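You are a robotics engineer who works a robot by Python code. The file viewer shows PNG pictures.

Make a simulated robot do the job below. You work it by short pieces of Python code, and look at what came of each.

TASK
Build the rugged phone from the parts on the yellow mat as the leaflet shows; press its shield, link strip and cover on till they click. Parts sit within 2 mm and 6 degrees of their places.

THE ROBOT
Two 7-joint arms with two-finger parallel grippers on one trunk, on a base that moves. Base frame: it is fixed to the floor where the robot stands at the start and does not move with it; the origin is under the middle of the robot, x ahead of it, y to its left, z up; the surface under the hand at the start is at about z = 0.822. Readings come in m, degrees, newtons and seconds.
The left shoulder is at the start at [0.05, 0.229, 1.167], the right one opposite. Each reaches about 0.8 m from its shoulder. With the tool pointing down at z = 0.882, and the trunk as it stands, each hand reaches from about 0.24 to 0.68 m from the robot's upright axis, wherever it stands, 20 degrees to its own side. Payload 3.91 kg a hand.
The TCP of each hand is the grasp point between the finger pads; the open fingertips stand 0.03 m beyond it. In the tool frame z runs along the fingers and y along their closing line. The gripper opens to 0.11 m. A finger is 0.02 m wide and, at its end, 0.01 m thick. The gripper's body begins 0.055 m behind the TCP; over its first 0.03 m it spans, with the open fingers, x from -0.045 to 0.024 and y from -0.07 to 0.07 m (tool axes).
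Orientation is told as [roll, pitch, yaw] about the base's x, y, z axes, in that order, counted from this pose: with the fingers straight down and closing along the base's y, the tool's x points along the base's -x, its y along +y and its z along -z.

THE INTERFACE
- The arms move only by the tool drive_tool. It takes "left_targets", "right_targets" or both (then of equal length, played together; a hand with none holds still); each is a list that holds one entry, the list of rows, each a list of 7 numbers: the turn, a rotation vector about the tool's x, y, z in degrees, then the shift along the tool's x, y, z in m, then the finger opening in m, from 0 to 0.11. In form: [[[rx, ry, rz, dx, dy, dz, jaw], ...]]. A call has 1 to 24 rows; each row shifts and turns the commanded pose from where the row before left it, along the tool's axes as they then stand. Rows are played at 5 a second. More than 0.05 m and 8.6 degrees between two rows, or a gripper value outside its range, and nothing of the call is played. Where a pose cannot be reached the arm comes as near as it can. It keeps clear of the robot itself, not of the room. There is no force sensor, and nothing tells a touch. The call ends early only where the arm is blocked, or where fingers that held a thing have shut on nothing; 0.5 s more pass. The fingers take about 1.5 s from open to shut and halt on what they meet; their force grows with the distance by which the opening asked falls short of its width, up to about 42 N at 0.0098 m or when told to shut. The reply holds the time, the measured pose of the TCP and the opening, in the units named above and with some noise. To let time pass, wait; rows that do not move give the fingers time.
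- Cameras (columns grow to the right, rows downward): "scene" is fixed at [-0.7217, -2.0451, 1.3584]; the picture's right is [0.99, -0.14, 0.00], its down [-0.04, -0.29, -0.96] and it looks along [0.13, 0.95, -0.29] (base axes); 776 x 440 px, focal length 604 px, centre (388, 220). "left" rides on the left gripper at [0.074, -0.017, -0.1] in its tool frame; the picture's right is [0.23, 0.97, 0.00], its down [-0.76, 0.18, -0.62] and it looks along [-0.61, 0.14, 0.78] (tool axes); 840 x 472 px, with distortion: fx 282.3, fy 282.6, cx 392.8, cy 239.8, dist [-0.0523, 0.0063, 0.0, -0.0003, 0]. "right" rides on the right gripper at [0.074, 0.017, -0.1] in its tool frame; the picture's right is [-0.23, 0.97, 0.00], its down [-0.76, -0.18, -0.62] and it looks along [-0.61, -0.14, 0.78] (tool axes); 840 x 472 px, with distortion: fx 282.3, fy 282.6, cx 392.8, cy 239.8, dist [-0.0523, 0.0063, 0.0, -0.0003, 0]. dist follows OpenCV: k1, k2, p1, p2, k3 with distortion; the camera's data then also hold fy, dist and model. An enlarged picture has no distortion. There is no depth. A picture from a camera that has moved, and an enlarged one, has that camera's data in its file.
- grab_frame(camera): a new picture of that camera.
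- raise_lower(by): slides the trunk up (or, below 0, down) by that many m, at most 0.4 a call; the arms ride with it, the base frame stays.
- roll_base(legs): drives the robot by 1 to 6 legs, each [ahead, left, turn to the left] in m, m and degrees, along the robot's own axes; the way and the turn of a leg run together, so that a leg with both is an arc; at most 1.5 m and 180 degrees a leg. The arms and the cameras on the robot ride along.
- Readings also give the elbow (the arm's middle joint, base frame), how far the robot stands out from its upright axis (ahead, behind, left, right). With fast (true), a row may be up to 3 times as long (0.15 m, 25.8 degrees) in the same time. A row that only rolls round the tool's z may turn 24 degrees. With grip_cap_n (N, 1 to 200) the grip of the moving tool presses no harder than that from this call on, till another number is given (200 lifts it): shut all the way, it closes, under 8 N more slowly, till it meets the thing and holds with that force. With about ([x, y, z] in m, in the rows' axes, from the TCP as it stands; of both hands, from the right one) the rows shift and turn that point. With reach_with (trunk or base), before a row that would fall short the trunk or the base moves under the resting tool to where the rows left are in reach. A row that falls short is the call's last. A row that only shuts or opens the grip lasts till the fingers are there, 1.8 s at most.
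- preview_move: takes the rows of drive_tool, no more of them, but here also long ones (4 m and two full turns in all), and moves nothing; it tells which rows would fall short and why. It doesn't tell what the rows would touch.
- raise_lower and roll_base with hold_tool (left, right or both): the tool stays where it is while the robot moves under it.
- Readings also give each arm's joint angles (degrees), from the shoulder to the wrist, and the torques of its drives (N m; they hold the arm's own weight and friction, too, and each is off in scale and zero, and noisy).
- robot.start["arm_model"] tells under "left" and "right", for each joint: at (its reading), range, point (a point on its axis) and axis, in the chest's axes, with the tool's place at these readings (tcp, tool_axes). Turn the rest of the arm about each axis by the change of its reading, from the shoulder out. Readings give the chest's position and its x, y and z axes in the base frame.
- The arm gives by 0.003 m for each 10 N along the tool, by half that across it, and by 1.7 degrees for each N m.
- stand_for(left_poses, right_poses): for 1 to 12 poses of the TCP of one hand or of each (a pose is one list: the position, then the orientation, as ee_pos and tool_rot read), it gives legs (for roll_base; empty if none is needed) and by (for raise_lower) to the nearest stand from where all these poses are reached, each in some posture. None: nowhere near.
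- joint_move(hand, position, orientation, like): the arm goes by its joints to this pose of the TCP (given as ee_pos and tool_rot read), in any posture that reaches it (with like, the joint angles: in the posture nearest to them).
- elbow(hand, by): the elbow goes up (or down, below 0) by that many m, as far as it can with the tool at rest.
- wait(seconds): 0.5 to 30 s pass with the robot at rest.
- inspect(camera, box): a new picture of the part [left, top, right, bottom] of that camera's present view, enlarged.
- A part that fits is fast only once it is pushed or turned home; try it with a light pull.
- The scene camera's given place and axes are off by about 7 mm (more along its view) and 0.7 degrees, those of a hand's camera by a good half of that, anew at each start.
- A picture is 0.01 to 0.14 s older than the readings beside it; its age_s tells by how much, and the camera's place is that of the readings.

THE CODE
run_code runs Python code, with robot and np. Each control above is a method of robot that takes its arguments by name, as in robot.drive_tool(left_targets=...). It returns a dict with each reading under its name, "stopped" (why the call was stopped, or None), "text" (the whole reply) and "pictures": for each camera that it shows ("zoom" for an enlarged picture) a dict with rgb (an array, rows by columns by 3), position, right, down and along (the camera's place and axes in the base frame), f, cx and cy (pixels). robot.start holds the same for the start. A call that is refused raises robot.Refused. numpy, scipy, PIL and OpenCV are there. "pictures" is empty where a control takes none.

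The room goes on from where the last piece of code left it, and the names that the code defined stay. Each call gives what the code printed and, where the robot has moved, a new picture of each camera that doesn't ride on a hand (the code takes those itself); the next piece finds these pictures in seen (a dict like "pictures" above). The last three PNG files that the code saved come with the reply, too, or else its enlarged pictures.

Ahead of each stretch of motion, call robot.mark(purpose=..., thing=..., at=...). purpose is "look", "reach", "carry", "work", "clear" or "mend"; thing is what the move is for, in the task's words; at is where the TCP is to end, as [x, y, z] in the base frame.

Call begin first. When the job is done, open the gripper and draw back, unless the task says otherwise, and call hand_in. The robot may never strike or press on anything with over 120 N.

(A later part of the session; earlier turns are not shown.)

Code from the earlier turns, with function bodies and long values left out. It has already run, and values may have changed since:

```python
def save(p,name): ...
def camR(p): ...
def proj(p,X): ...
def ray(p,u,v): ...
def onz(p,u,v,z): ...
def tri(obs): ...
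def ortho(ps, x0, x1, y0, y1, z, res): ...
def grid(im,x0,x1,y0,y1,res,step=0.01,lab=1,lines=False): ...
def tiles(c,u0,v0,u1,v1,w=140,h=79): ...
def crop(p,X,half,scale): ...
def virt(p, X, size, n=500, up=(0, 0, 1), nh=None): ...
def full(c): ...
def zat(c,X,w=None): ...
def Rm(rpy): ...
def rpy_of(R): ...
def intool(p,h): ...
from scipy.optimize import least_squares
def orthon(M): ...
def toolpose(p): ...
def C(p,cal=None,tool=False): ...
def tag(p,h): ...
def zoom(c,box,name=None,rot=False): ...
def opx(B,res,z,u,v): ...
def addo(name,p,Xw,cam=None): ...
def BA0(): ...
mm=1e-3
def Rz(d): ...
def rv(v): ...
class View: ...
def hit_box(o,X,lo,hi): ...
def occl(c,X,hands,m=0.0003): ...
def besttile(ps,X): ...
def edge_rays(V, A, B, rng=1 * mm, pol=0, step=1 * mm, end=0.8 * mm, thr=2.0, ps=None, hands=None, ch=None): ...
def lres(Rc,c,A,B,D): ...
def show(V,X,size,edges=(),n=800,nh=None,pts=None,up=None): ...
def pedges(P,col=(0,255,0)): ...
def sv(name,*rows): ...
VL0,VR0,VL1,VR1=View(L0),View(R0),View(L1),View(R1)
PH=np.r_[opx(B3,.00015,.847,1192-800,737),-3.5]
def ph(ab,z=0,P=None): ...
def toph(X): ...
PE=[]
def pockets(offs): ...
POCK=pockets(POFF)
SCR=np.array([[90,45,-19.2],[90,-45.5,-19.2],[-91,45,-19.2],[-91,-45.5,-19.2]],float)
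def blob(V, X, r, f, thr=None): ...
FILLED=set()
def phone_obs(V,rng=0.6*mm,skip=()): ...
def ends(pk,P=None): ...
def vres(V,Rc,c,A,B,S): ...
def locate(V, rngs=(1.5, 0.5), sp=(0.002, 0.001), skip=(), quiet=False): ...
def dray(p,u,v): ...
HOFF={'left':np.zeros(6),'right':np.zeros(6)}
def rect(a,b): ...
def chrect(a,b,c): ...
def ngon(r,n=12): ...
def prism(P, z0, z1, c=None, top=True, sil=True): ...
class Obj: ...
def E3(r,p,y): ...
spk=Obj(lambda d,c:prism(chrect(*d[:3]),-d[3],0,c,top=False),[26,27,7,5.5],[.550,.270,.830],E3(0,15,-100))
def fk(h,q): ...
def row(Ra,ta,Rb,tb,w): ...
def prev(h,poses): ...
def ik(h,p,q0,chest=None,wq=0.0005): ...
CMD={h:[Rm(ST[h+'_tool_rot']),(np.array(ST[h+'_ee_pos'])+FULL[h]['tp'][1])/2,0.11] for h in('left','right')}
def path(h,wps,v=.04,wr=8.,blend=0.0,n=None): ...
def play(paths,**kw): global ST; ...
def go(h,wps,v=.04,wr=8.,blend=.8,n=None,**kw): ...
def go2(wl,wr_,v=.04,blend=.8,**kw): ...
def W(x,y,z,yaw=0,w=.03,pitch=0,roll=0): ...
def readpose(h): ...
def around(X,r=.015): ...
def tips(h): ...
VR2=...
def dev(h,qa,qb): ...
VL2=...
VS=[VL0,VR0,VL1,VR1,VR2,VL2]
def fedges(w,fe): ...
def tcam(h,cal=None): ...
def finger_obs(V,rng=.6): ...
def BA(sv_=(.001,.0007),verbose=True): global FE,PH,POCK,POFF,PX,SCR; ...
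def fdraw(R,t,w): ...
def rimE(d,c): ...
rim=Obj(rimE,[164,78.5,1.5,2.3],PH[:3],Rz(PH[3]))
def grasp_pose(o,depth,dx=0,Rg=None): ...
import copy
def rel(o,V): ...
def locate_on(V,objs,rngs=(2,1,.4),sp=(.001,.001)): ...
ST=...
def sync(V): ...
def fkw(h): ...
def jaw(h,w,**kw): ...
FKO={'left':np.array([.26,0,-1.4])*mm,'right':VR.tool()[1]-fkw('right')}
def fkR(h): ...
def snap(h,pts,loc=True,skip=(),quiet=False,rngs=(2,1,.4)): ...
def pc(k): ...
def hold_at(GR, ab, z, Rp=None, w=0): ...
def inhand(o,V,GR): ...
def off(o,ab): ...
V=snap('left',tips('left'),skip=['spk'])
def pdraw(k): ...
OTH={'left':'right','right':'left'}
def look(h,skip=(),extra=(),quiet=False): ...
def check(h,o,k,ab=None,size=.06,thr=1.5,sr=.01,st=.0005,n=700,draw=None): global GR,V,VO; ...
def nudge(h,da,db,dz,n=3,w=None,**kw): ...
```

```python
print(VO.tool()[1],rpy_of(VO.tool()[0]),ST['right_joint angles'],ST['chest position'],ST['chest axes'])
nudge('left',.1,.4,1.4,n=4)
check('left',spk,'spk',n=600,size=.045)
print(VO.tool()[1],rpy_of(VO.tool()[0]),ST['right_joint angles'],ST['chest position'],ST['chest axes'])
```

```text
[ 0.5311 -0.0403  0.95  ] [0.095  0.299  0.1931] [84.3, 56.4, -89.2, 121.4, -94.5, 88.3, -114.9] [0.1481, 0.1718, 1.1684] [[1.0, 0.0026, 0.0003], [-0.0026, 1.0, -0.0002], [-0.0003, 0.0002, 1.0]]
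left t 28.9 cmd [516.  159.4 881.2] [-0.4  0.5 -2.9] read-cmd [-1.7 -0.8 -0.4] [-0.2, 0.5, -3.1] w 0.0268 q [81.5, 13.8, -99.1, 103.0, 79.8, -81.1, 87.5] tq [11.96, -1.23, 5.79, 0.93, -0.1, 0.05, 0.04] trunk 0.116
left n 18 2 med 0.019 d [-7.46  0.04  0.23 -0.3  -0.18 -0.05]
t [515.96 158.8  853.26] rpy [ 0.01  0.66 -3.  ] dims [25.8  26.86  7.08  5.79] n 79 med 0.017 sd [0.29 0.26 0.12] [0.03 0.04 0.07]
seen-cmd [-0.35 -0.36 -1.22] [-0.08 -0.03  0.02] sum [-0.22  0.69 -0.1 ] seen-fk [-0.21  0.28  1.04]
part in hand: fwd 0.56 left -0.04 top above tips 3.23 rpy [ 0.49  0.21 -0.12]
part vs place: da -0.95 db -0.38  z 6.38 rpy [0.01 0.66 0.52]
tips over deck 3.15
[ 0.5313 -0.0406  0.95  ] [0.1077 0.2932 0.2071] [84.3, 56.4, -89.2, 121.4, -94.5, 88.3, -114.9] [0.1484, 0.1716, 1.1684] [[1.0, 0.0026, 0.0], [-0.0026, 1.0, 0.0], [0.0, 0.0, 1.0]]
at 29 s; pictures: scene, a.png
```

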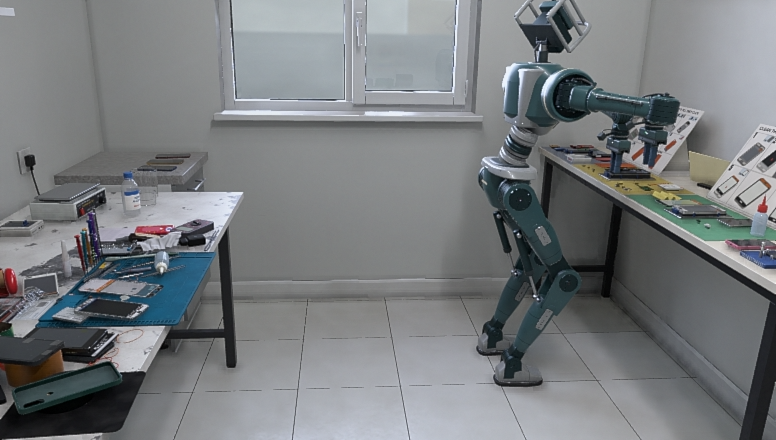

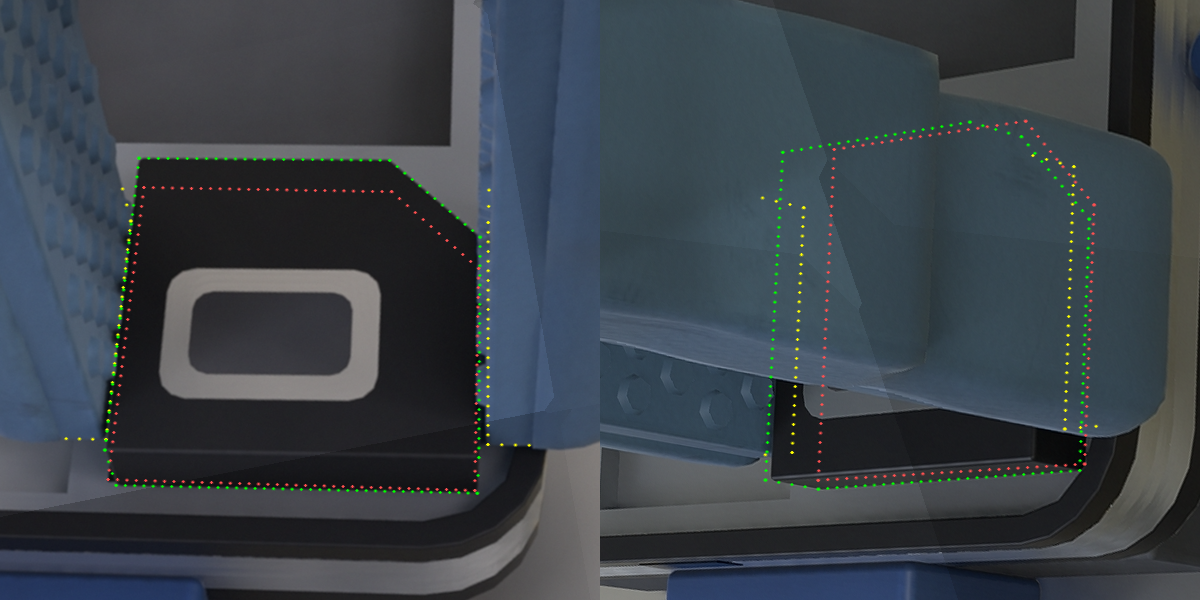

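```python
A_,B_=ends(POCK); S_=[ph(s[:2],s[2]) for s in SCR]
for U in (VR2,VO,V):
    Rc,c=U.cam()
    for j,d in U.sc:
        w=d@Rc; X=c+w*(S_[j][2]-c[2])/w[2]; print(U.h,j,np.round((X-S_[j])*1000,2))
    r=np.array(vres(U,Rc,c,A_,B_,S_))[:len(U.pe)]*.1; J=np.array([e[0] for e in U.pe])
    print({PE[j][0]+str(PE[j][1]):round(float(np.median(r[J==j])),2) for j in set(J)})
Bq=(.475,.60,.12,.235)
sv('a.png',[grid(ortho(U.pics(),*Bq,PH[2],.00015),*Bq,.00015) for U in(V,VO)])
print(rpy_of(V.R),rpy_of(V.tool()[0]),rpy_of(fkR('left')))
```

```text
right 1 [0.09 0.07 0.  ]
right 3 [0.05 0.   0.  ]
{'gold0': 0.02, 'gold1': 0.02, 'gold2': 0.01, 'gold3': 0.01, 'blue0': 0.06, 'blue1': 0.04, 'blue2': 0.02, 'blue3': -0.0, 'ear0': 0.04, 'ear1': -0.01, 'ear2': 0.02, 'ear3': 0.03, 'bat0': 0.03, 'bat1': -0.0, 'bat2': -0.01, 'bat3': 0.02, 'bat4': -0.01, 'bat5': 0.03, 'bat6': 0.06, 'bat7': 0.0, 'spk0': 0.02, 'spk1': 0.0, 'spk2': 0.03, 'spk3': 0.01, 'spk4': 0.02}
right 1 [0.42 0.13 0.  ]
right 3 [-0.02  0.23  0.  ]
{'gold1': 0.01, 'gold2': 0.0, 'ear0': 0.03, 'ear1': 0.02, 'ear2': 0.04, 'ear3': 0.01, 'bat1': 0.01, 'bat2': -0.03, 'bat3': 0.05, 'bat4': -0.02, 'bat5': 0.03, 'bat6': 0.02}
left 2 [-0.02  0.01  0.  ]
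left 3 [0.2  0.11 0.  ]
{'bat0': 0.0, 'bat1': 0.01}
[-0.0523  0.4709 -2.8833] [-0.4793  0.4515 -2.8733] [-0.0513  0.4568 -2.9707]
at 29 s; pictures: a.png
```

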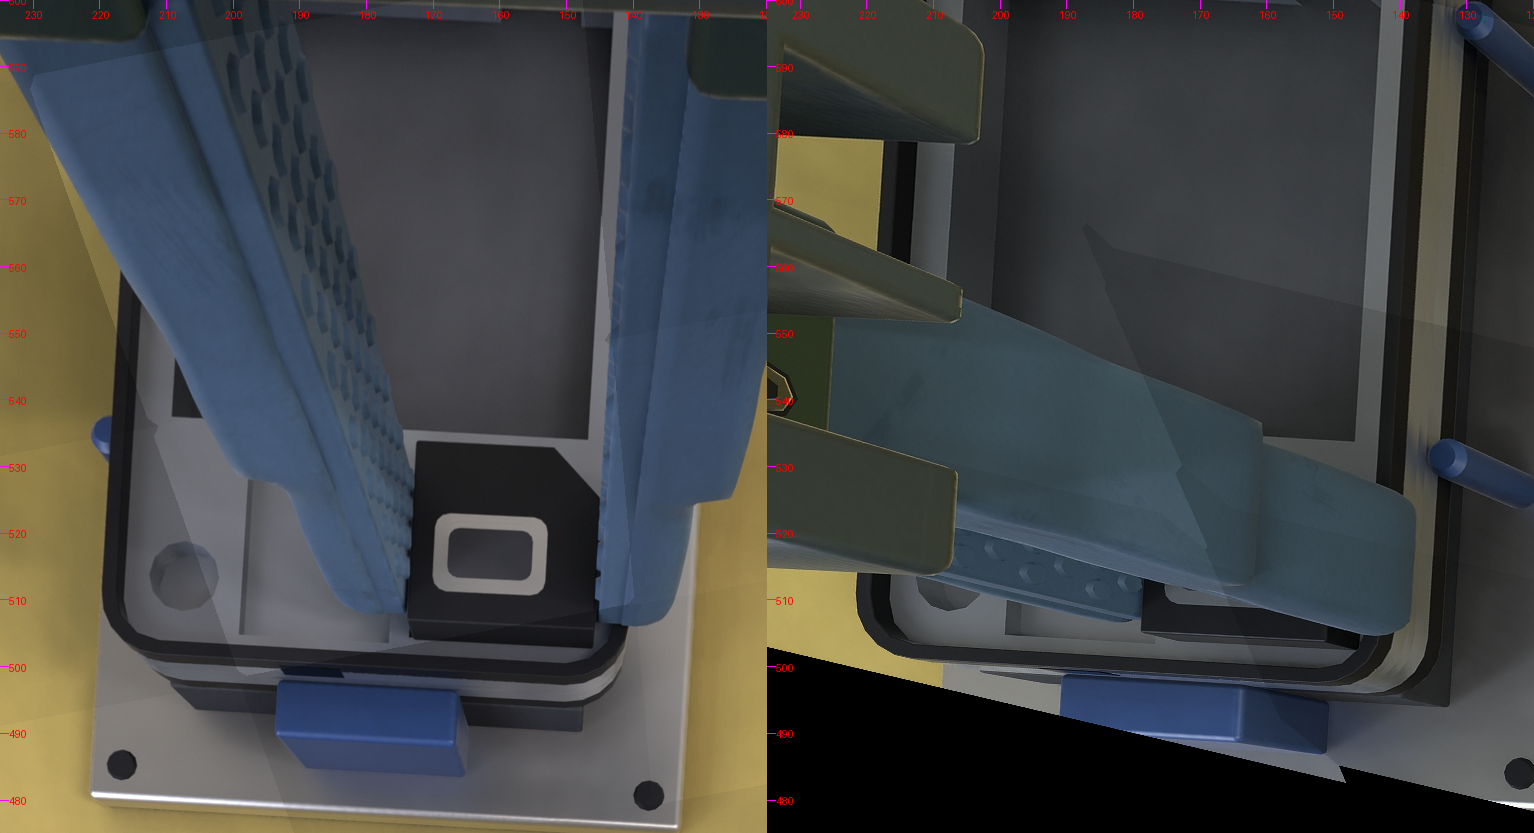

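```python
PH0=PH.copy(); SW=[ph(s[:2],s[2]) for s in SCR]
def rimE(d,c):
    a,b,h,wd=d; E=[]
    for s in(1,-1):
        for u0,u1 in((-68,-35),(-35,0),(0,35),(35,68)):
            E+=[(np.array([u0,s*b/2,h]),np.array([u1,s*b/2,h]),s*c[1]<b/2-15)]
            zi=h if s*c[1]>b/2 else 0; E+=[(np.array([u0,s*(b/2-wd),zi]),np.array([u1,s*(b/2-wd),zi]),True)]
        for u0,u1 in((-27,0),(0,27)):
            E+=[(np.array([s*a/2,u0,h]),np.array([s*a/2,u1,h]),s*c[0]<a/2-15)]
            zi=h if s*c[0]>a/2 else 0; E+=[(np.array([s*(a/2-wd),u0,zi]),np.array([s*(a/2-wd),u1,zi]),True)]
    return E
rim=Obj(rimE,rim.dims,ph([-.27,-.37]),Rz(PH[3])); rim.fit(VS,(.4,.25),sr=(1e-5,)*3,st=(.001,.001,1e-6),sd=1); RC=toph(rim.t)[:2]; print(RC)
def locate2(Vs,rngs=(2,1,.35),sp=(.001,.001),quiet=False):
    global PH
    P0=PH.copy()
    for g in rngs:
        A,B=ends(POCK); ob=[]
        for U in Vs:
            ps=U.pics(); Rc,c=U.cam(); L=[]
            for j,(k,i,n,_) in enumerate(PE):
                if k in U.filled or k in('main','sub'): continue
                L+=[(toph(A[j]),toph(B[j]),d) for d in edge_rays(U,A[j],B[j],g*mm,1,step=1.5*mm,end=1*mm,ps=ps)]
            if g<=1 and 'rim' not in U.filled:
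                rim.t=ph(RC); rim.R=Rz(PH[3])
                for a,b,k in zip(*rim.edges(c)):
                    if k: L+=[(toph(a),toph(b),d) for d in edge_rays(U,a,b,min(g,.6)*mm,0,step=4*mm,end=2*mm,ps=ps,thr=3)]
            U.pe=L; U.sc=[(j,d) for j in range(4) for d in [blob(U,SW[j],2.6*mm,lambda im:-im.mean(-1))] if d is not None]
            ob.append([np.array(x) for x in zip(*L)])
        def f(x):
            P=P0+[x[0],x[1],0,x[2]*1000]; Rp=Rz(P[3]).T*mm; r=[]; pr=list(x[:3]/[.0003,.0003,.0002])
            for U,d,o in zip(Vs,x[3:].reshape(-1,6),ob):
                Rc,c=U.cam(None,d)
                if o: r+=list(lres(Rc,c,o[0]@Rp+P[:3],o[1]@Rp+P[:3],o[2])/(.1*mm))
                for j,e in U.sc: y=Rc@(SW[j]-c); r+=list((y-e*(y@e))/(.05*mm))
                pr+=list((d[:3]-HOFF[U.h][:3])/sp[0])+list(d[3:]/sp[1])
            r=np.array(r); k=(g*3)**2; return np.r_[np.sign(r)*np.sqrt(k*np.log1p(r*r/k)),pr]
        e=PH-P0; s=least_squares(f,np.r_[e[0],e[1],e[3]/1000,np.ravel([U.d for U in Vs])],x_scale=.001)
        PH=P0+[s.x[0],s.x[1],0,s.x[2]*1000]
        for U,d in zip(Vs,s.x[3:].reshape(-1,6)): U.d=d
    if not quiet: print('frame shift',np.round((PH-PH0)*[1000,1000,0,1],2),'med',round(np.median(abs(s.fun))*.1,3),*[(U.h,len(U.pe),len(U.sc),np.round(U.d*1000,1).tolist()) for U in Vs])
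def phonepts(): return [ph([a,b]) for a in np.linspace(-80,80,17) for b in np.linspace(-38,38,8)]+SW
def look(h,skip=(),extra=(),quiet=False):
    o=OTH[h]; Vs=[]
    for k in(h,o):
        U=snap(k,tips(h)+list(extra)+phonepts(),loc=False); U.filled=set(FILLED)|set(skip); Vs.append(U)
    V,VO=Vs; locate2([VO],(3,1.5,1),quiet=True)
    if len(VO.pe)>20:
        dz=VO.tool()[1]-fkw(o)-FKO[o]; FKO[o]=FKO[o]+dz; FKO[h]=FKO[h]+[0,0,dz[2]]; V.t=V.t+[0,0,.76*dz[2]]; VO.t=VO.t+VO.d[3:]; VO.d[3:]=0
    locate2(Vs,quiet=quiet)
    if len(V.pe)>30: FKO[h]=.5*FKO[h]+.5*(V.tool()[1]-fkw(h))
    VO.others=[V.tool()+(V.w,)]
    return V,VO
check('left',spk,'spk',n=600,size=.045)
```

```text
t [580.01 175.32 846.88] rpy [-0.   -0.   -3.51] dims [161.71  77.84   2.38   2.06] n 1364 med 0.031 sd [0. 0. 0.] [0.01 0.   0.  ]
[-0.2775 -0.366 ]
frame shift [-0.32 -0.26  0.    0.02] med 0.014 ('left', 43, 2, [-0.0, 0.8, -0.1, -0.1, -0.6, 0.1]) ('right', 134, 2, [0.9, 0.5, 1.1, -0.0, -0.0, -0.0])
t [515.95 158.5  852.84] rpy [ 0.5   0.61 -2.92] dims [25.8  26.86  7.08  5.79] n 81 med 0.018 sd [0.27 0.23 0.12] [0.03 0.03 0.06]
seen-cmd [-0.01 -0.5  -0.37] [ 0.43  0.05 -0.02] sum [-0.23  0.19 -0.47] seen-fk [-0.21 -0.22  0.67]
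part in hand: fwd 0.57 left -0.04 top above tips 3.19 rpy [ 0.56  0.1  -0.04]
part vs place: da -0.64 db -0.38  z 5.96 rpy [0.5  0.61 0.57]
tips over deck 2.77
at 29 s; pictures: a.png
```

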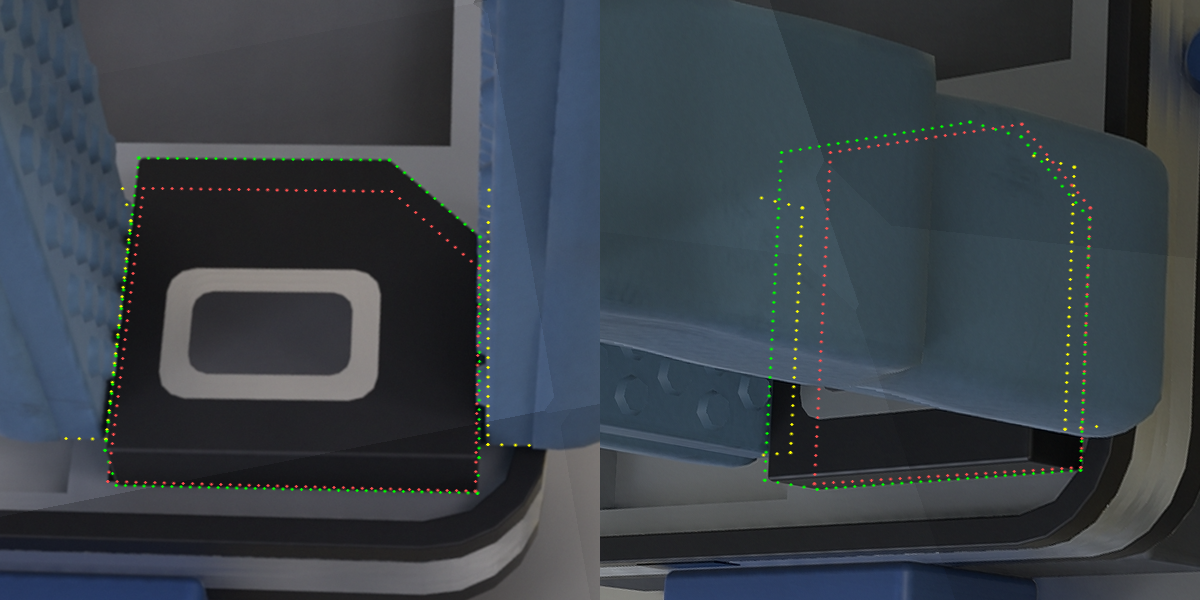

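```python
def nudge(h,da,db,dz,n=3,w=None,yaw=0,**kw):
    R,t,w0=CMD[h]; go(h,[(Rz(yaw)@R,t+Rz(PH[3])@np.array([da,db,dz])*mm,w0 if w is None else w)],n=n,blend=0,**kw)
nudge('left',.5,.45,.4,n=4,yaw=-.4)
check('left',spk,'spk',n=600,size=.045)
```

```text
left t 29.8 cmd [516.2 159.  880.1] [-0.1  0.5 -3.3] read-cmd [0.8 0.1 0.9] [-0.2, 0.5, -3.4] w 0.0268 q [81.6, 13.9, -99.0, 103.0, 80.0, -81.1, 86.8] tq [11.46, -1.07, 5.97, 1.1, -0.03, 0.0, 0.07] trunk 0.116
frame shift [-0.3  -0.25  0.    0.02] med 0.015 ('left', 39, 2, [0.1, 0.6, -0.5, 0.7, 0.3, 0.2]) ('right', 135, 2, [0.9, 0.5, 1.1, 0.0, -0.0, 0.0])
t [517.18 159.22 853.83] rpy [ 0.52  0.09 -3.41] dims [25.8  26.86  7.08  5.79] n 81 med 0.025 sd [0.29 0.25 0.12] [0.03 0.03 0.06]
seen-cmd [0.77 0.41 0.68] [-0.06  0.07 -0.09] sum [0.54 0.59 0.21] seen-fk [0.64 0.38 0.72]
part in hand: fwd 0.54 left -0.12 top above tips 3.10 rpy [ 0.63 -0.49 -0.04]
part vs place: da 0.52 db 0.40  z 6.95 rpy [0.52 0.09 0.08]
tips over deck 3.85
at 30 s; pictures: scene, a.png
```

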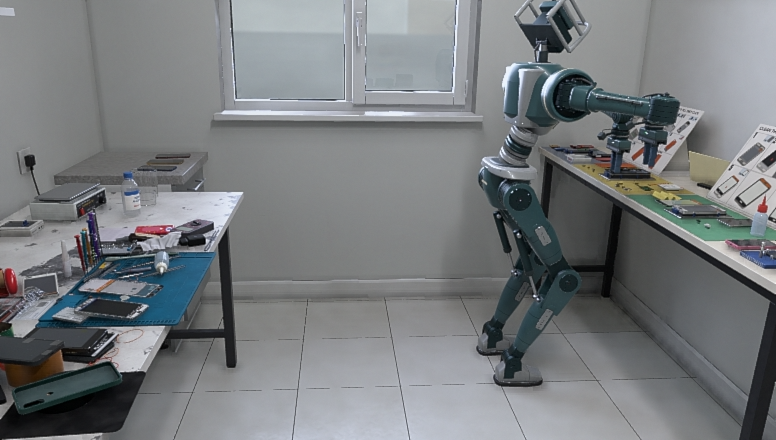

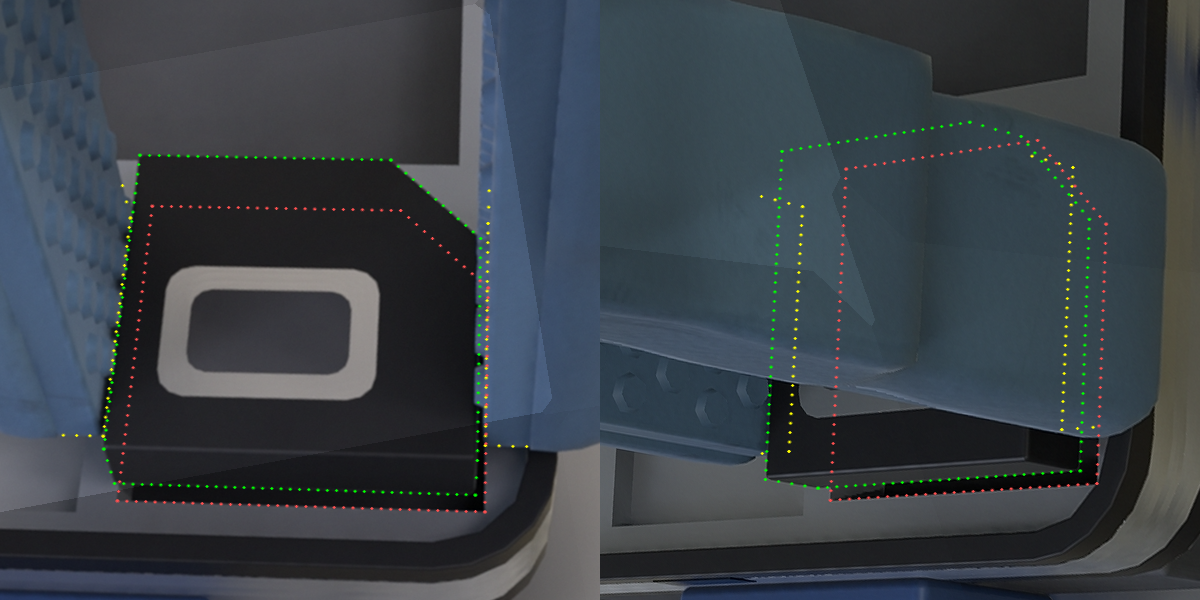

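```python
nudge('left',-.2,-.15,-.1,n=3)
check('left',spk,'spk',n=500,size=.045)
```

```text
left t 30.8 cmd [516.7 159.3 880.6] [-0.1  0.6 -3.4] read-cmd [ 0.2 -0.3  0.4] [-0.2, 0.5, -3.4] w 0.0268 q [81.6, 13.9, -99.0, 103.0, 79.9, -81.2, 86.8] tq [11.96, -1.15, 5.65, 0.79, 0.03, -0.06, 0.07] trunk 0.116
frame shift [-0.31 -0.24  0.    0.02] med 0.014 ('left', 39, 2, [0.1, 0.6, -0.5, 0.1, -0.0, 0.1]) ('right', 136, 2, [0.9, 0.5, 1.1, 0.0, -0.0, 0.0])
t [517.1  159.18 853.89] rpy [ 0.51 -0.03 -3.45] dims [25.8  26.86  7.08  5.79] n 82 med 0.02 sd [0.29 0.24 0.12] [0.03 0.03 0.06]
seen-cmd [0.15 0.09 0.14] [ 0.01 -0.02 -0.03] sum [0.7  0.68 0.35] seen-fk [0.25 0.01 0.76]
part in hand: fwd 0.51 left -0.12 top above tips 3.12 rpy [ 0.62 -0.59 -0.04]
part vs place: da 0.44 db 0.35  z 7.01 rpy [ 0.51 -0.03  0.04]
tips over deck 3.89
at 31 s; pictures: scene, a.png
```

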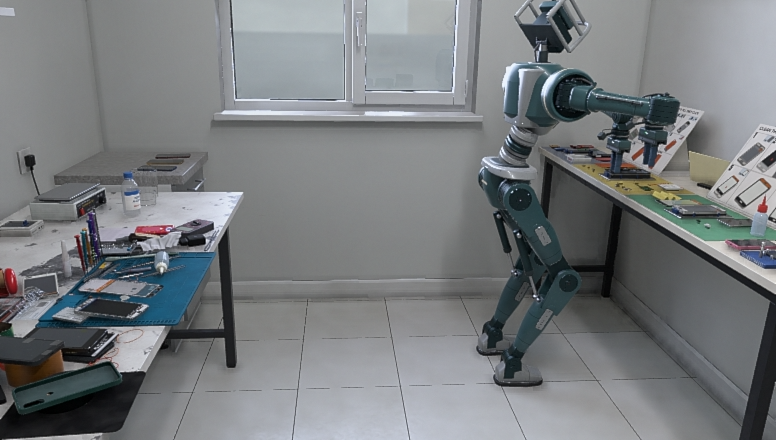

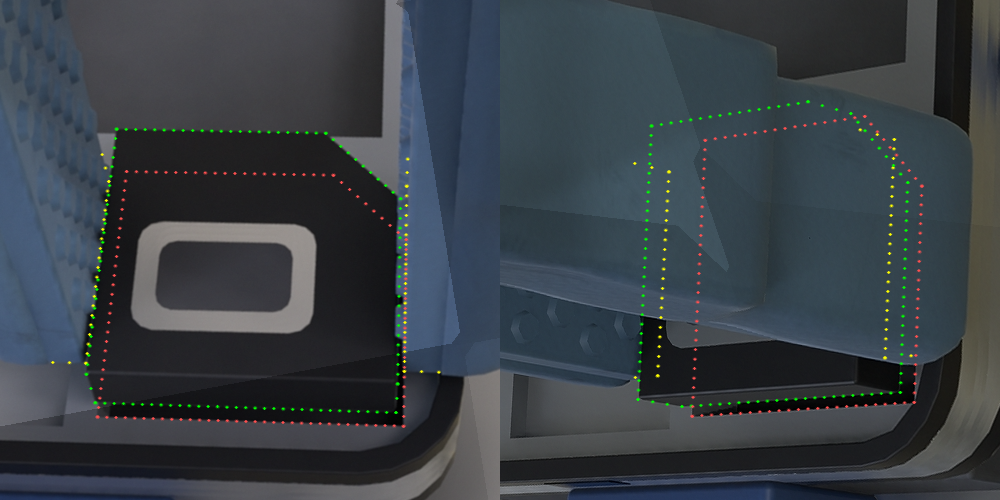

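```python
nudge('left',-.33,-.27,-.15,n=3)
check('left',spk,'spk',n=500,size=.045)
```

```text
left t 31.5 cmd [516.5 159.1 880.6] [-0.1  0.6 -3.4] read-cmd [ 0.4 -0.1  0.3] [-0.2, 0.5, -3.4] w 0.0268 q [81.6, 13.9, -99.0, 103.0, 79.9, -81.2, 86.8] tq [11.83, -0.48, 5.85, 0.72, 0.01, 0.0, 0.04] trunk 0.116
frame shift [-0.3  -0.25  0.    0.02] med 0.014 ('left', 39, 2, [0.2, 0.6, -0.5, 0.0, 0.0, -0.0]) ('right', 135, 2, [0.9, 0.4, 1.1, 0.0, -0.0, 0.0])
t [517.04 159.16 853.81] rpy [ 0.47 -0.05 -3.45] dims [25.8  26.86  7.08  5.79] n 81 med 0.019 sd [0.29 0.25 0.12] [0.03 0.03 0.06]
seen-cmd [0.29 0.24 0.07] [-0.01  0.01  0.01] sum [0.99 0.93 0.42] seen-fk [0.2  0.   0.68]
part in hand: fwd 0.51 left -0.12 top above tips 3.12 rpy [ 0.59 -0.63 -0.05]
part vs place: da 0.38 db 0.33  z 6.93 rpy [ 0.47 -0.05  0.04]
tips over deck 3.81
at 32 s; pictures: scene, a.png
```

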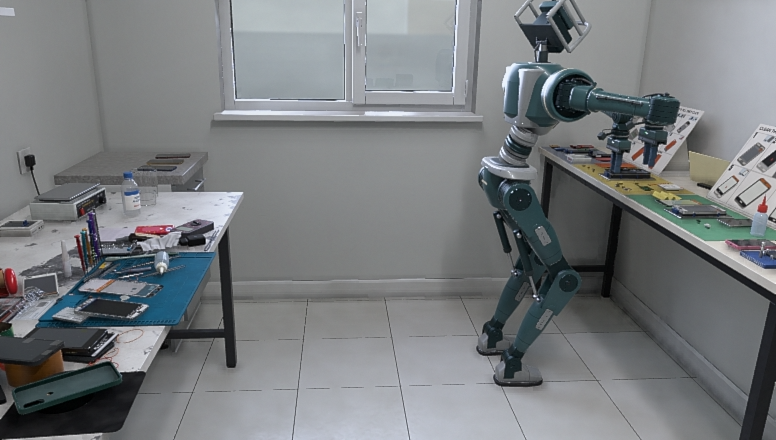

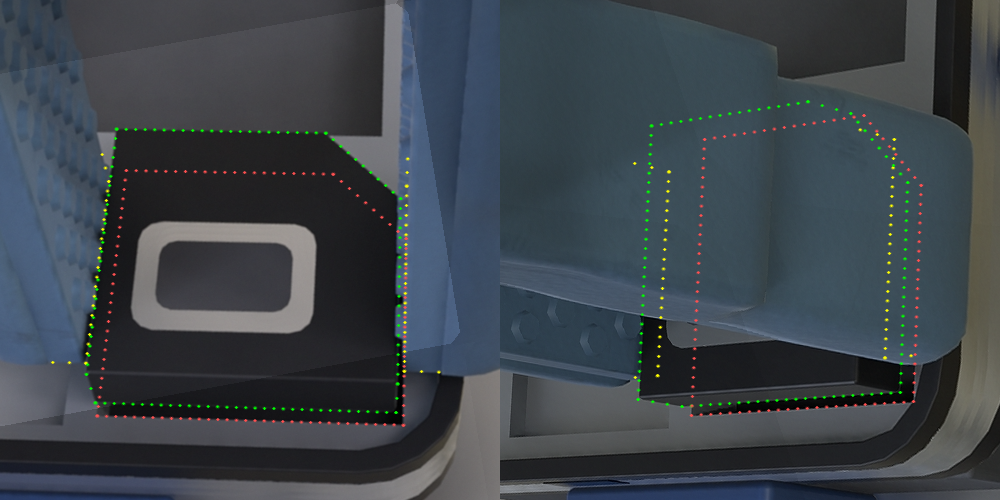

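```python
jaw('left',.032)
def seated(h,o,k,z=0,ab=None,size=.05,n=700,fit=True,rngs=(1,.5,.3),thr=1.5):
    global V,VO
    ab=pc(k) if ab is None else ab
    V,VO=look(h,[k],around(ph(ab),size/3)); sync(V); o.t=ph(ab,z); o.R=Rz(PH[3])
    if fit: o.fit([V,VO],rngs,sr=(.03,)*3,st=(.001,)*3,thr=thr); off(o,ab)
    sv('a.png',[show(U,o.t,size,o.draw(U),n) for U in(V,VO)])
spkT=Obj(lambda d,c:prism(chrect(*d[:3]),-d[3],0,c,sil=False),spk.dims,spk.t)
seated('left',spkT,'spk')
```

```text
left t 32.1 cmd [516.8 159.4 880.7] [-0.1  0.6 -3.4] read-cmd [ 0.1 -0.3  0.3] [-0.2, 0.5, -3.4] w 0.0317 q [81.6, 13.9, -99.0, 103.0, 79.9, -81.2, 86.8] tq [11.92, -0.37, 5.68, 0.96, 0.05, 0.02, 0.05] trunk 0.116
frame shift [-0.31 -0.25  0.    0.02] med 0.013 ('left', 46, 2, [0.2, 0.7, -0.5, 0.1, 0.1, -0.0]) ('right', 132, 2, [0.9, 0.4, 1.1, 0.0, -0.0, 0.0])
seen-cmd [ 0.04  0.04 -0.01] [0.01 0.   0.01] sum [1.03 0.97 0.41] seen-fk [0.25 0.05 0.67]
t [516.18 158.62 847.62] rpy [ 0.39 -1.98 -3.39] dims [25.8  26.86  7.08  5.79] n 90 med 0.014 sd [0.31 0.18 0.14] [0.03 0.02 0.07]
part vs place: da -0.44 db -0.27  z 0.74 rpy [ 0.39 -1.98  0.11]
at 32 s; pictures: scene, a.png
```

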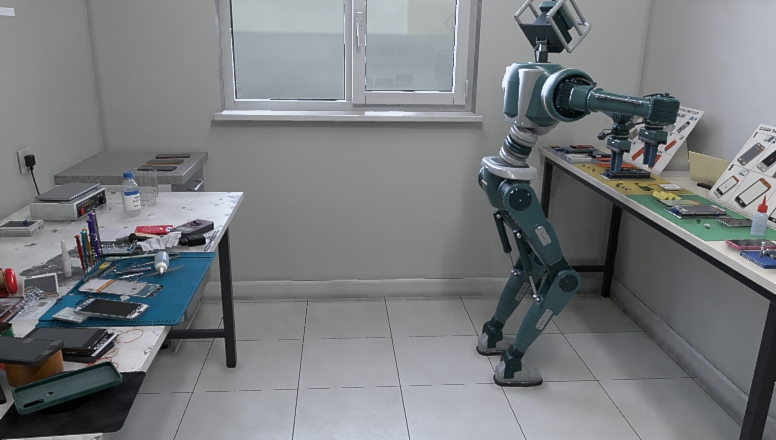

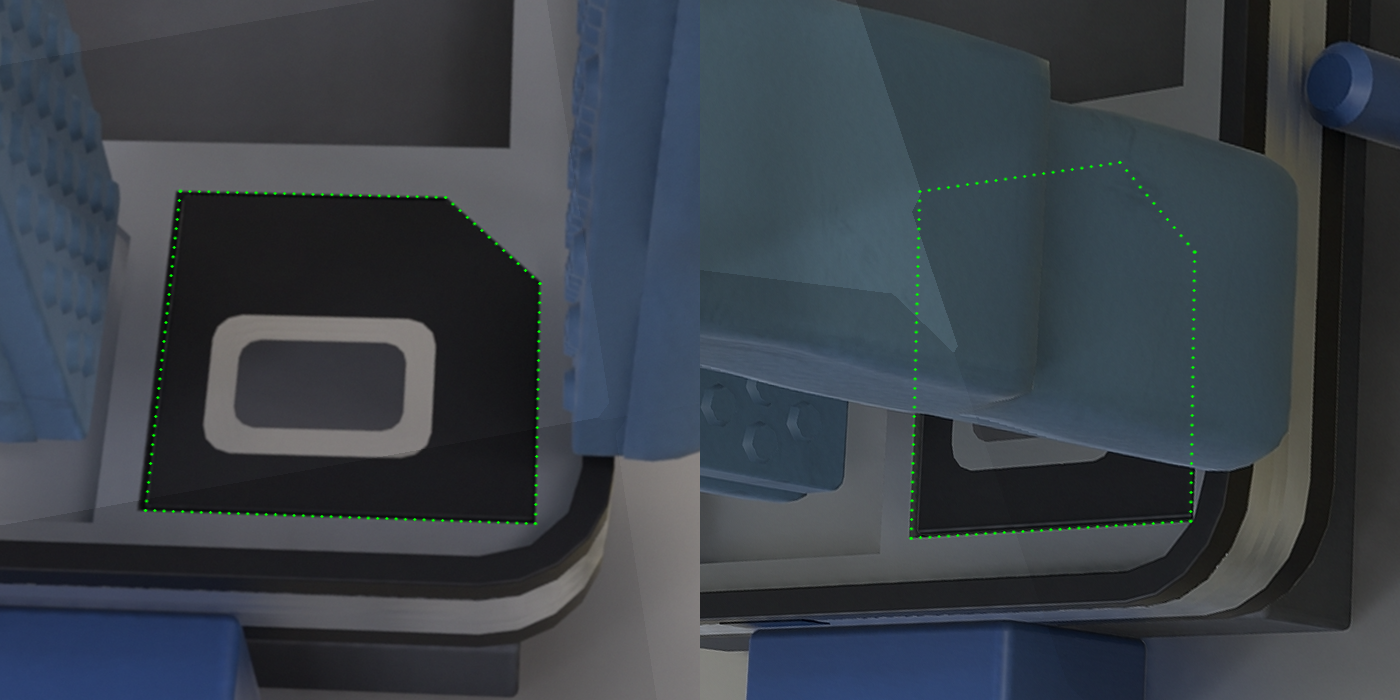

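```python
FILLED.add('spk')
def og(U,X,half,res=None,step=.005):
    res=res or half/200; Bq=(X[0]-half,X[0]+half,X[1]-half,X[1]+half); return grid(ortho(U.pics(),*Bq,X[2],res),*Bq,res,step)
def po(U,ab,z,ha,hb=None,res=.05):
    # view square to the frame: a up, b to the left (mm)
    hb=hb or ha; ps=[]
    for p in U.pics():
        q=dict(p); M=Rz(PH[3]); q['position']=(p['position']-PH[:3])@M
        for k in('right','down','along'): q[k]=p[k]@M
        ps.append(q)
    Bq=np.array([ab[0]-ha,ab[0]+ha,ab[1]-hb,ab[1]+hb])*mm; return grid(ortho(ps,*Bq,z*mm,res*mm),*Bq,res*mm,.001 if ha<12 else .002,lab=2)
sv('a.png',[po(U,(-68.6,27.8),0,10) for U in(V,VR1,VR2,VL2)],[og(U,PX['motor'],.01) for U in(VL2,VR0)]+[og(U,[.4915,.2862,.8328],.01) for U in(VL2,VR0)]); print(PX['motor'])
```

```text
[0.4948 0.3361 0.8322]
at 32 s; pictures: a.png
```

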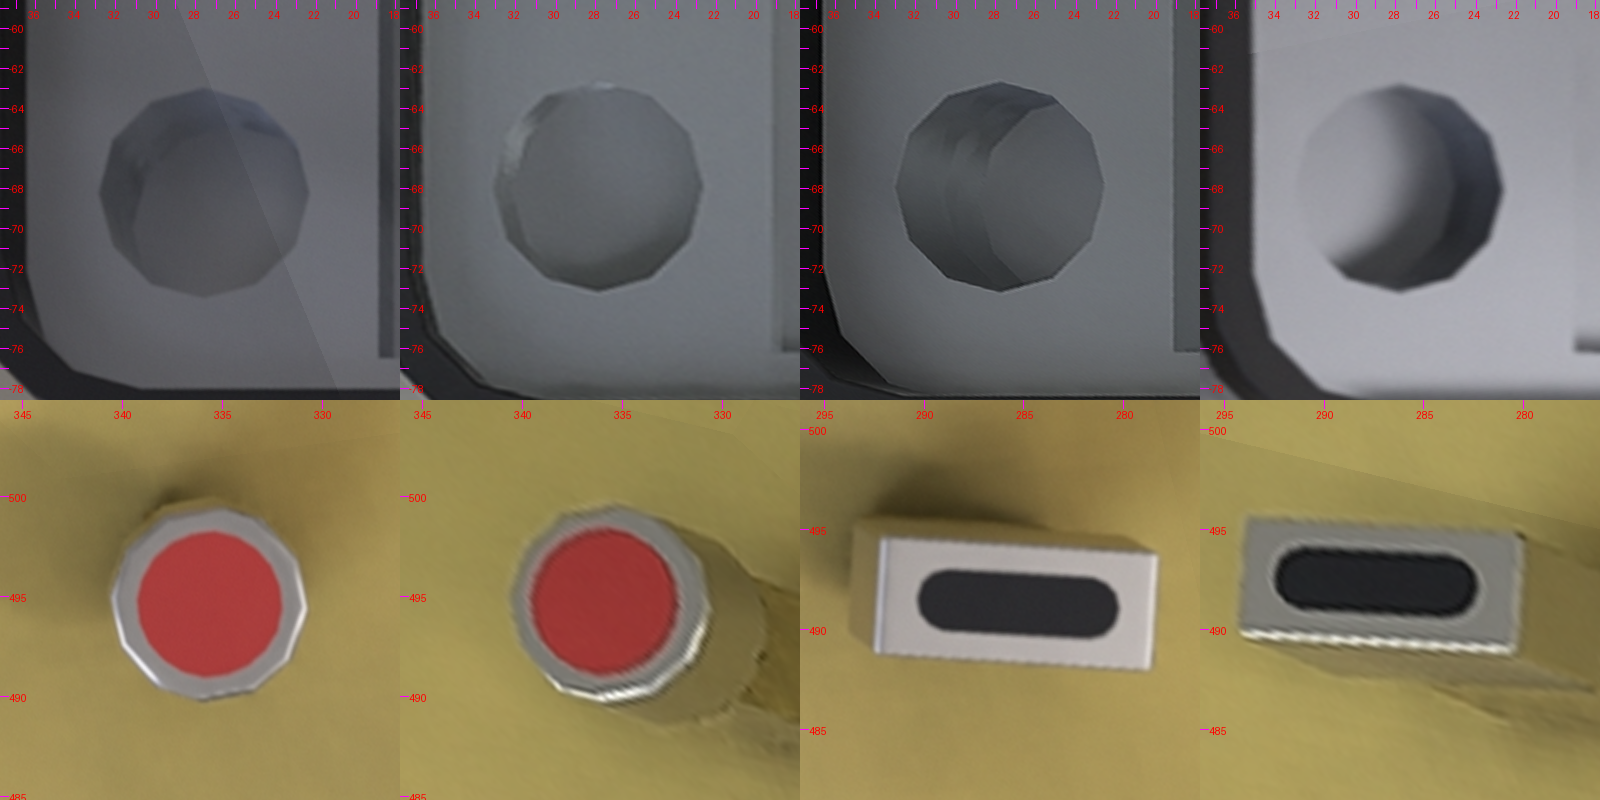

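```python
POCK['motor']=ngon(5.25)+[-68.25,27.6]
def loop(P,z): return [(np.r_[P[i],z],np.r_[P[(i+1)%len(P)],z],True) for i in range(len(P))]
def stadium(L,w):
    a=np.linspace(0,np.pi,5); P=np.c_[np.cos(a)*w/2,np.sin(a)*w/2*1.03+(L-w)/2]; return np.r_[P,-P]
mot=Obj(lambda d,c:loop(ngon(d[2]),0)+prism(ngon(d[0]),-d[1],0,c,top=False),[4.9,3.4,3.7],[.4948,.3361,.8318],Rz(-3.5))
ear=Obj(lambda d,c:loop(stadium(d[3],d[4]),0)+prism(rect(*d[:2]),-d[2],0,c,top=False),[5.8,13.8,3.4,10,3],[.4918,.2862,.8318],Rz(-3.5))
for U in(VL0,VR0,VL1,VL2):
    for o in(mot,ear):
        q=copy.copy(o); q.fit([U],(1.2,.7,.3),sr=(1e-4,1e-4,.02),st=(.002,.002,1e-5),thr=1.5)
mot.fit([VL2],(1,.5,.3),sr=(1e-4,1e-4,.02),st=(.002,.002,1e-5),thr=1.5,sd=.2); ear.fit([VL2],(1,.5,.3),sr=(1e-4,1e-4,.02),st=(.002,.002,1e-5),thr=1.5,sd=.2)
Rg,tg=grasp_pose(mot,2.3,Rg=Rm([0,0,-18.5]))
robot.mark(purpose='reach',thing='vibration motor',at=[float(x) for x in tg])
R,t,w=CMD['left']
go('left',[(R,t+[0,0,.018],w,.02),(Rg,tg+[0,0,.04],.02),(Rg,tg+[0,0,.009],.02,.015)])
V,VO=look('left',extra=around(mot.t)+around(ear.t)); sync(V)
for o in(mot,ear): o.fit([V,VL2],(1.2,.6,.3),sr=(1e-4,1e-4,.02),st=(.002,)*3,thr=1.5,sd=.2)
rel(mot,V)
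R,t=V.tool(); sv('a.png',[show(V,mot.t,.05,fdraw(R,t,V.w)+mot.draw(V),600),ear.show(V,.03,600),mot.show(VL2,.03,600)])
```

```text
t [494.92 336.06 831.8 ] rpy [-0.    0.   -3.43] dims [4.9 3.4 3.7] n 29 med 0.047 sd [0.01 0.01 1.14] [0.05 0.05 0.01]
t [491.83 286.58 831.8 ] rpy [ 0.    0.   -3.59] dims [ 5.8 13.8  3.4 10.   3. ] n 50 med 0.034 sd [0.01 0.01 0.55] [0.03 0.04 0.01]
t [494.96 336.27 831.8 ] rpy [-0.   -0.   -3.49] dims [4.9 3.4 3.7] n 44 med 0.055 sd [0.01 0.01 1.07] [0.04 0.05 0.01]
t [491.82 286.42 831.8 ] rpy [-0.   -0.   -3.65] dims [ 5.8 13.8  3.4 10.   3. ] n 53 med 0.039 sd [0.01 0.01 0.38] [0.03 0.05 0.01]
t [494.71 335.65 831.8 ] rpy [-0.    0.   -3.57] dims [4.9 3.4 3.7] n 48 med 0.048 sd [0.01 0.01 1.09] [0.03 0.03 0.01]
t [492.09 285.14 831.8 ] rpy [-0.   -0.   -3.38] dims [ 5.8 13.8  3.4 10.   3. ] n 70 med 0.044 sd [0.01 0.01 0.38] [0.02 0.04 0.01]
t [494.58 335.62 831.8 ] rpy [-0.    0.   -3.56] dims [4.9 3.4 3.7] n 47 med 0.033 sd [0.01 0.01 1.06] [0.03 0.03 0.01]
t [491.13 285.05 831.8 ] rpy [-0.    0.   -3.66] dims [ 5.8 13.8  3.4 10.   3. ] n 57 med 0.03 sd [0.01 0.01 0.35] [0.02 0.04 0.01]
t [494.55 335.62 831.8 ] rpy [ 0.    0.   -3.51] dims [4.85 3.36 3.73] n 49 med 0.028 sd [0.01 0.01 1.06] [0.03 0.03 0.01]
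t [490.94 285.14 831.8 ] rpy [-0.    0.   -3.69] dims [ 5.36 13.92  3.27  9.99  2.83] n 65 med 0.037 sd [0.01 0.01 0.29] [0.02 0.06 0.01]
left t 34.5 cmd [494.5 335.6 868.5] [  0.    0.  -18.5] read-cmd [-1.2  3.1  0.9] [0.0, -0.1, -18.6] w 0.0194 q [82.1, 48.4, -104.0, 124.3, 73.9, -76.7, 59.7] tq [9.69, 0.7, 4.87, 1.73, -0.03, -0.02, 0.07] trunk 0.116
frame shift [-0.35 -0.27  0.    0.02] med 0.017 ('left', 13, 1, [-0.2, 0.8, -0.4, -0.1, 0.4, 0.1]) ('right', 290, 2, [1.1, 0.4, 1.1, -0.0, -0.0, -0.0])
seen-cmd [-0.32  2.72 -0.19] [-0.01 -0.06 -0.09] sum [0.71 3.69 0.22] seen-fk [-0.14  0.34  0.22]
t [494.64 335.72 832.21] rpy [ 0.   0.  -3.5] dims [4.83 3.39 3.73] n 60 med 0.063 sd [0.01 0.01 1.11] [0.03 0.03 0.09]
t [491.03 285.1  832.37] rpy [-0.   0.  -3.4] dims [ 5.36 13.68  3.06 10.08  2.79] n 92 med 0.029 sd [0.01 0.01 0.25] [0.02 0.05 0.07]
part in hand: fwd 1.19 left -2.36 top above tips -6.11 rpy [ 0.    0.06 15.1 ]
at 35 s; pictures: scene, a.png
```

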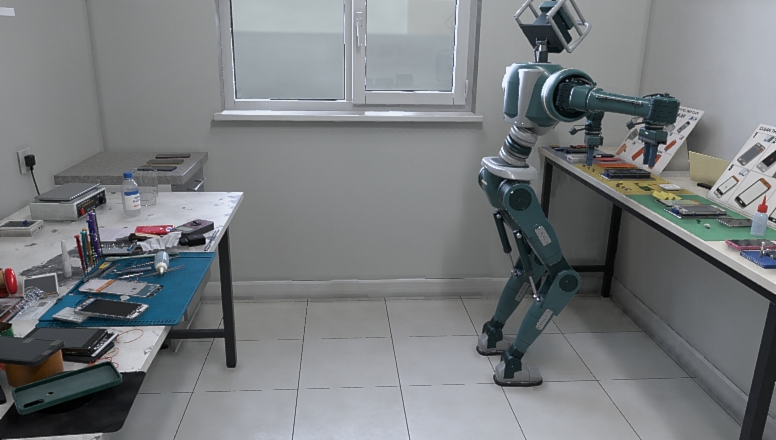

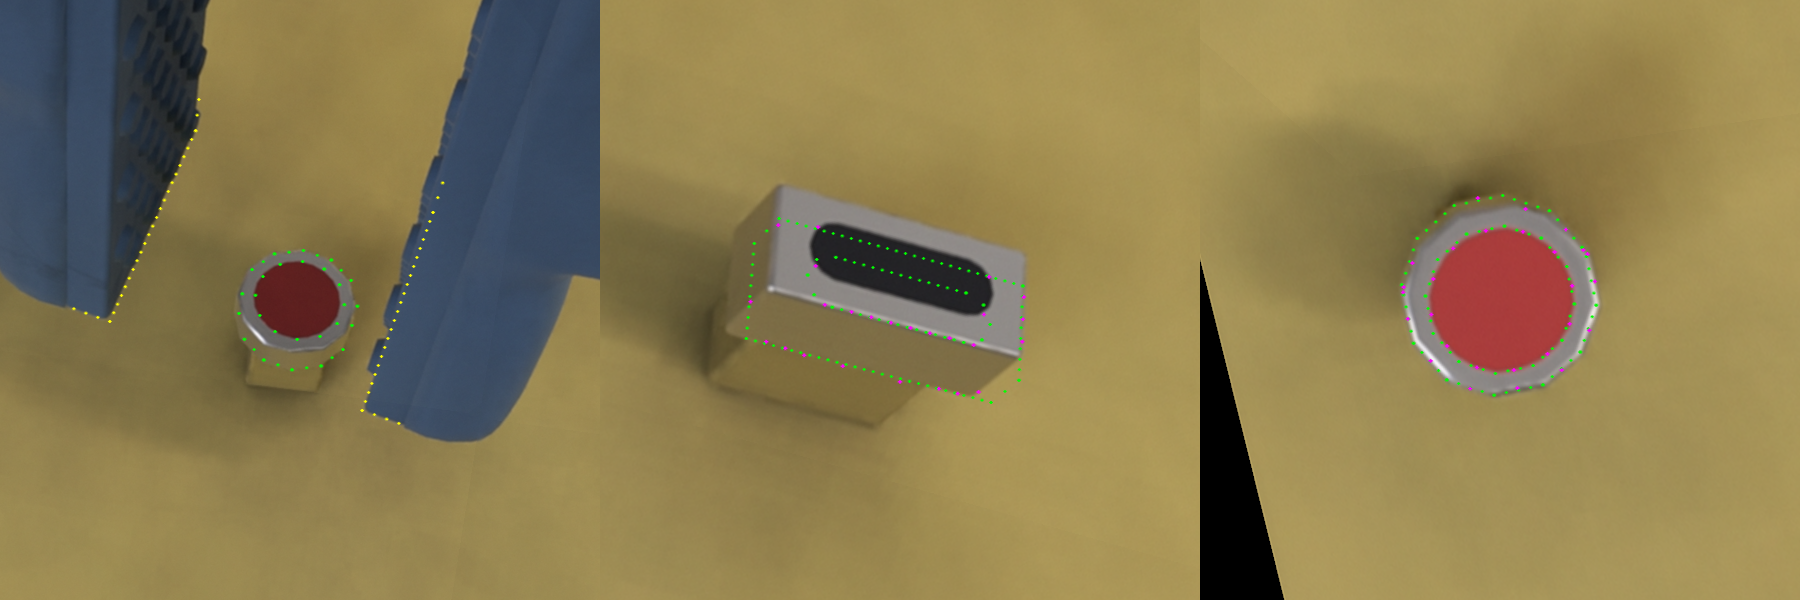

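```python
def settle():
    global ST
    ST=robot.wait(seconds=.5)
settle(); print(ST['left_joint angles'],ST['left_width'])
V,VO=look('left',extra=around(mot.t)+around(ear.t)); sync(V); VL4=V
ear.t=np.array([.4911,.2856,.8335]); ear.dims=np.array([5.8,13.8,5,10,3.])
for o in(mot,ear): o.fit([V,VL2,VR0],(1.,.6,.3),sr=(1e-4,1e-4,.02),st=(.002,)*3,thr=1.5,sd=.3)
rel(mot,V)
R,t=V.tool(); sv('a.png',[show(V,mot.t,.05,fdraw(R,t,V.w)+mot.draw(V),600),ear.show(V,.03,600),ear.show(VL2,.03,600)])
```

```text
[82.1, 48.4, -104.0, 124.3, 74.0, -76.8, 59.7] 0.0194
frame shift [-0.35 -0.27  0.    0.02] med 0.017 ('left', 13, 1, [-0.2, 0.8, -0.3, 0.0, 0.2, 0.5]) ('right', 290, 2, [1.1, 0.5, 1.1, 0.0, -0.0, -0.0])
seen-cmd [-0.18  0.03  0.12] [0.01 0.01 0.03] sum [0.53 3.72 0.34] seen-fk [0.06 0.11 0.34]
t [494.67 335.74 832.3 ] rpy [ 0.  -0.  -3.5] dims [4.81 3.49 3.75] n 88 med 0.062 sd [0.01 0.01 1.08] [0.03 0.03 0.06]
t [491.68 285.91 834.38] rpy [-0.    0.   -3.79] dims [ 5.91 13.65  5.47 10.23  3.16] n 199 med 0.047 sd [0.01 0.01 0.18] [0.01 0.02 0.04]
part in hand: fwd 1.40 left -2.30 top above tips -6.13 rpy [-0.    0.04 15.07]
at 35 s; pictures: scene, a.png
```

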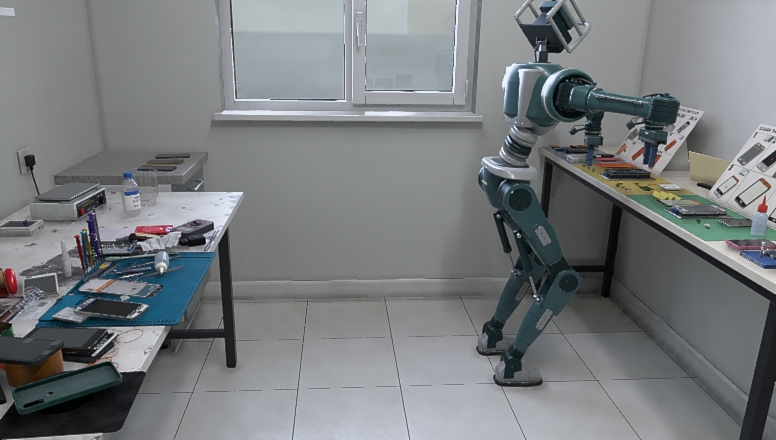

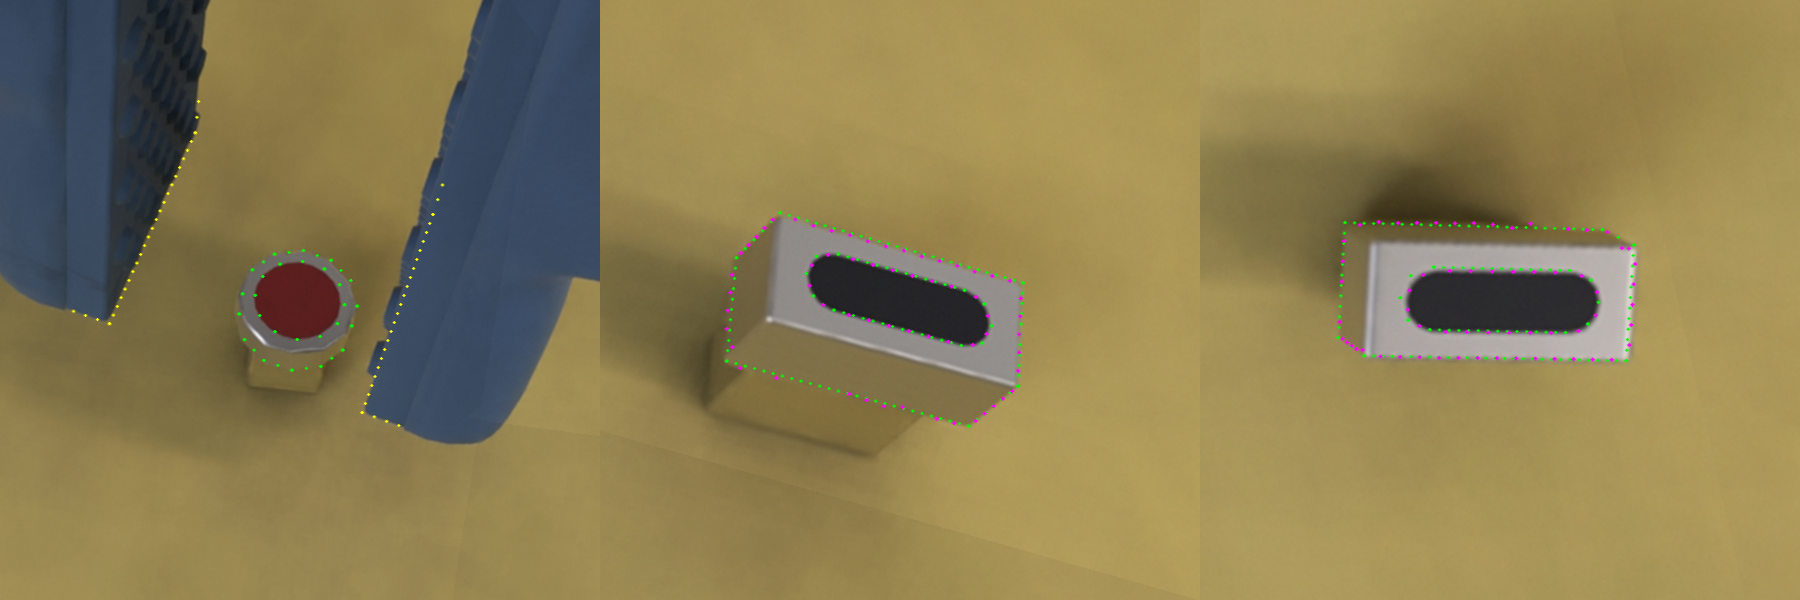

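```python
def prelook(h,o,others=(),size=.04,n=600):
    global V
    V=snap(h,tips(h)+sum([around(q.t,.02) for q in (o,)+tuple(others)],[]),loc=False); locate_on(V,[o]+list(others),(1.2,.7,.35)); sync(V); g=rel(o,V)
    R,t=V.tool(); sv('a.png',[show(V,o.t,size,fdraw(R,t,V.w)+o.draw(V),n)]); return g
Rg,tg=grasp_pose(mot,2.4,Rg=Rm([0,0,-18.5]))
go('left',[(Rg,tg+[0,0,.004],.0194),(Rg,tg,.0194)],n=5)
prelook('left',mot,[ear])
```

```text
left t 36.3 cmd [494.7 335.7 859.9] [  0.    0.  -18.5] read-cmd [ 1.  -3.5  1. ] [0.0, 0.0, -18.6] w 0.0194 q [82.2, 46.8, -105.5, 123.3, 73.4, -75.6, 60.6] tq [9.43, -0.16, 5.26, 1.3, -0.12, 0.11, 0.05] trunk 0.116
on objs n 78 med 0.043 d [ 0.33  0.49 -2.14  0.29  0.25 -0.43]
seen-cmd [ 0.61 -2.91 -0.14] [ 0.04  0.03 -0.04] sum [1.15 0.81 0.2 ] seen-fk [ 0.52  0.14 -0.91]
part in hand: fwd -1.48 left 2.55 top above tips 2.53 rpy [-0.04 -0.04 15.04]
at 36 s; pictures: scene, a.png
```

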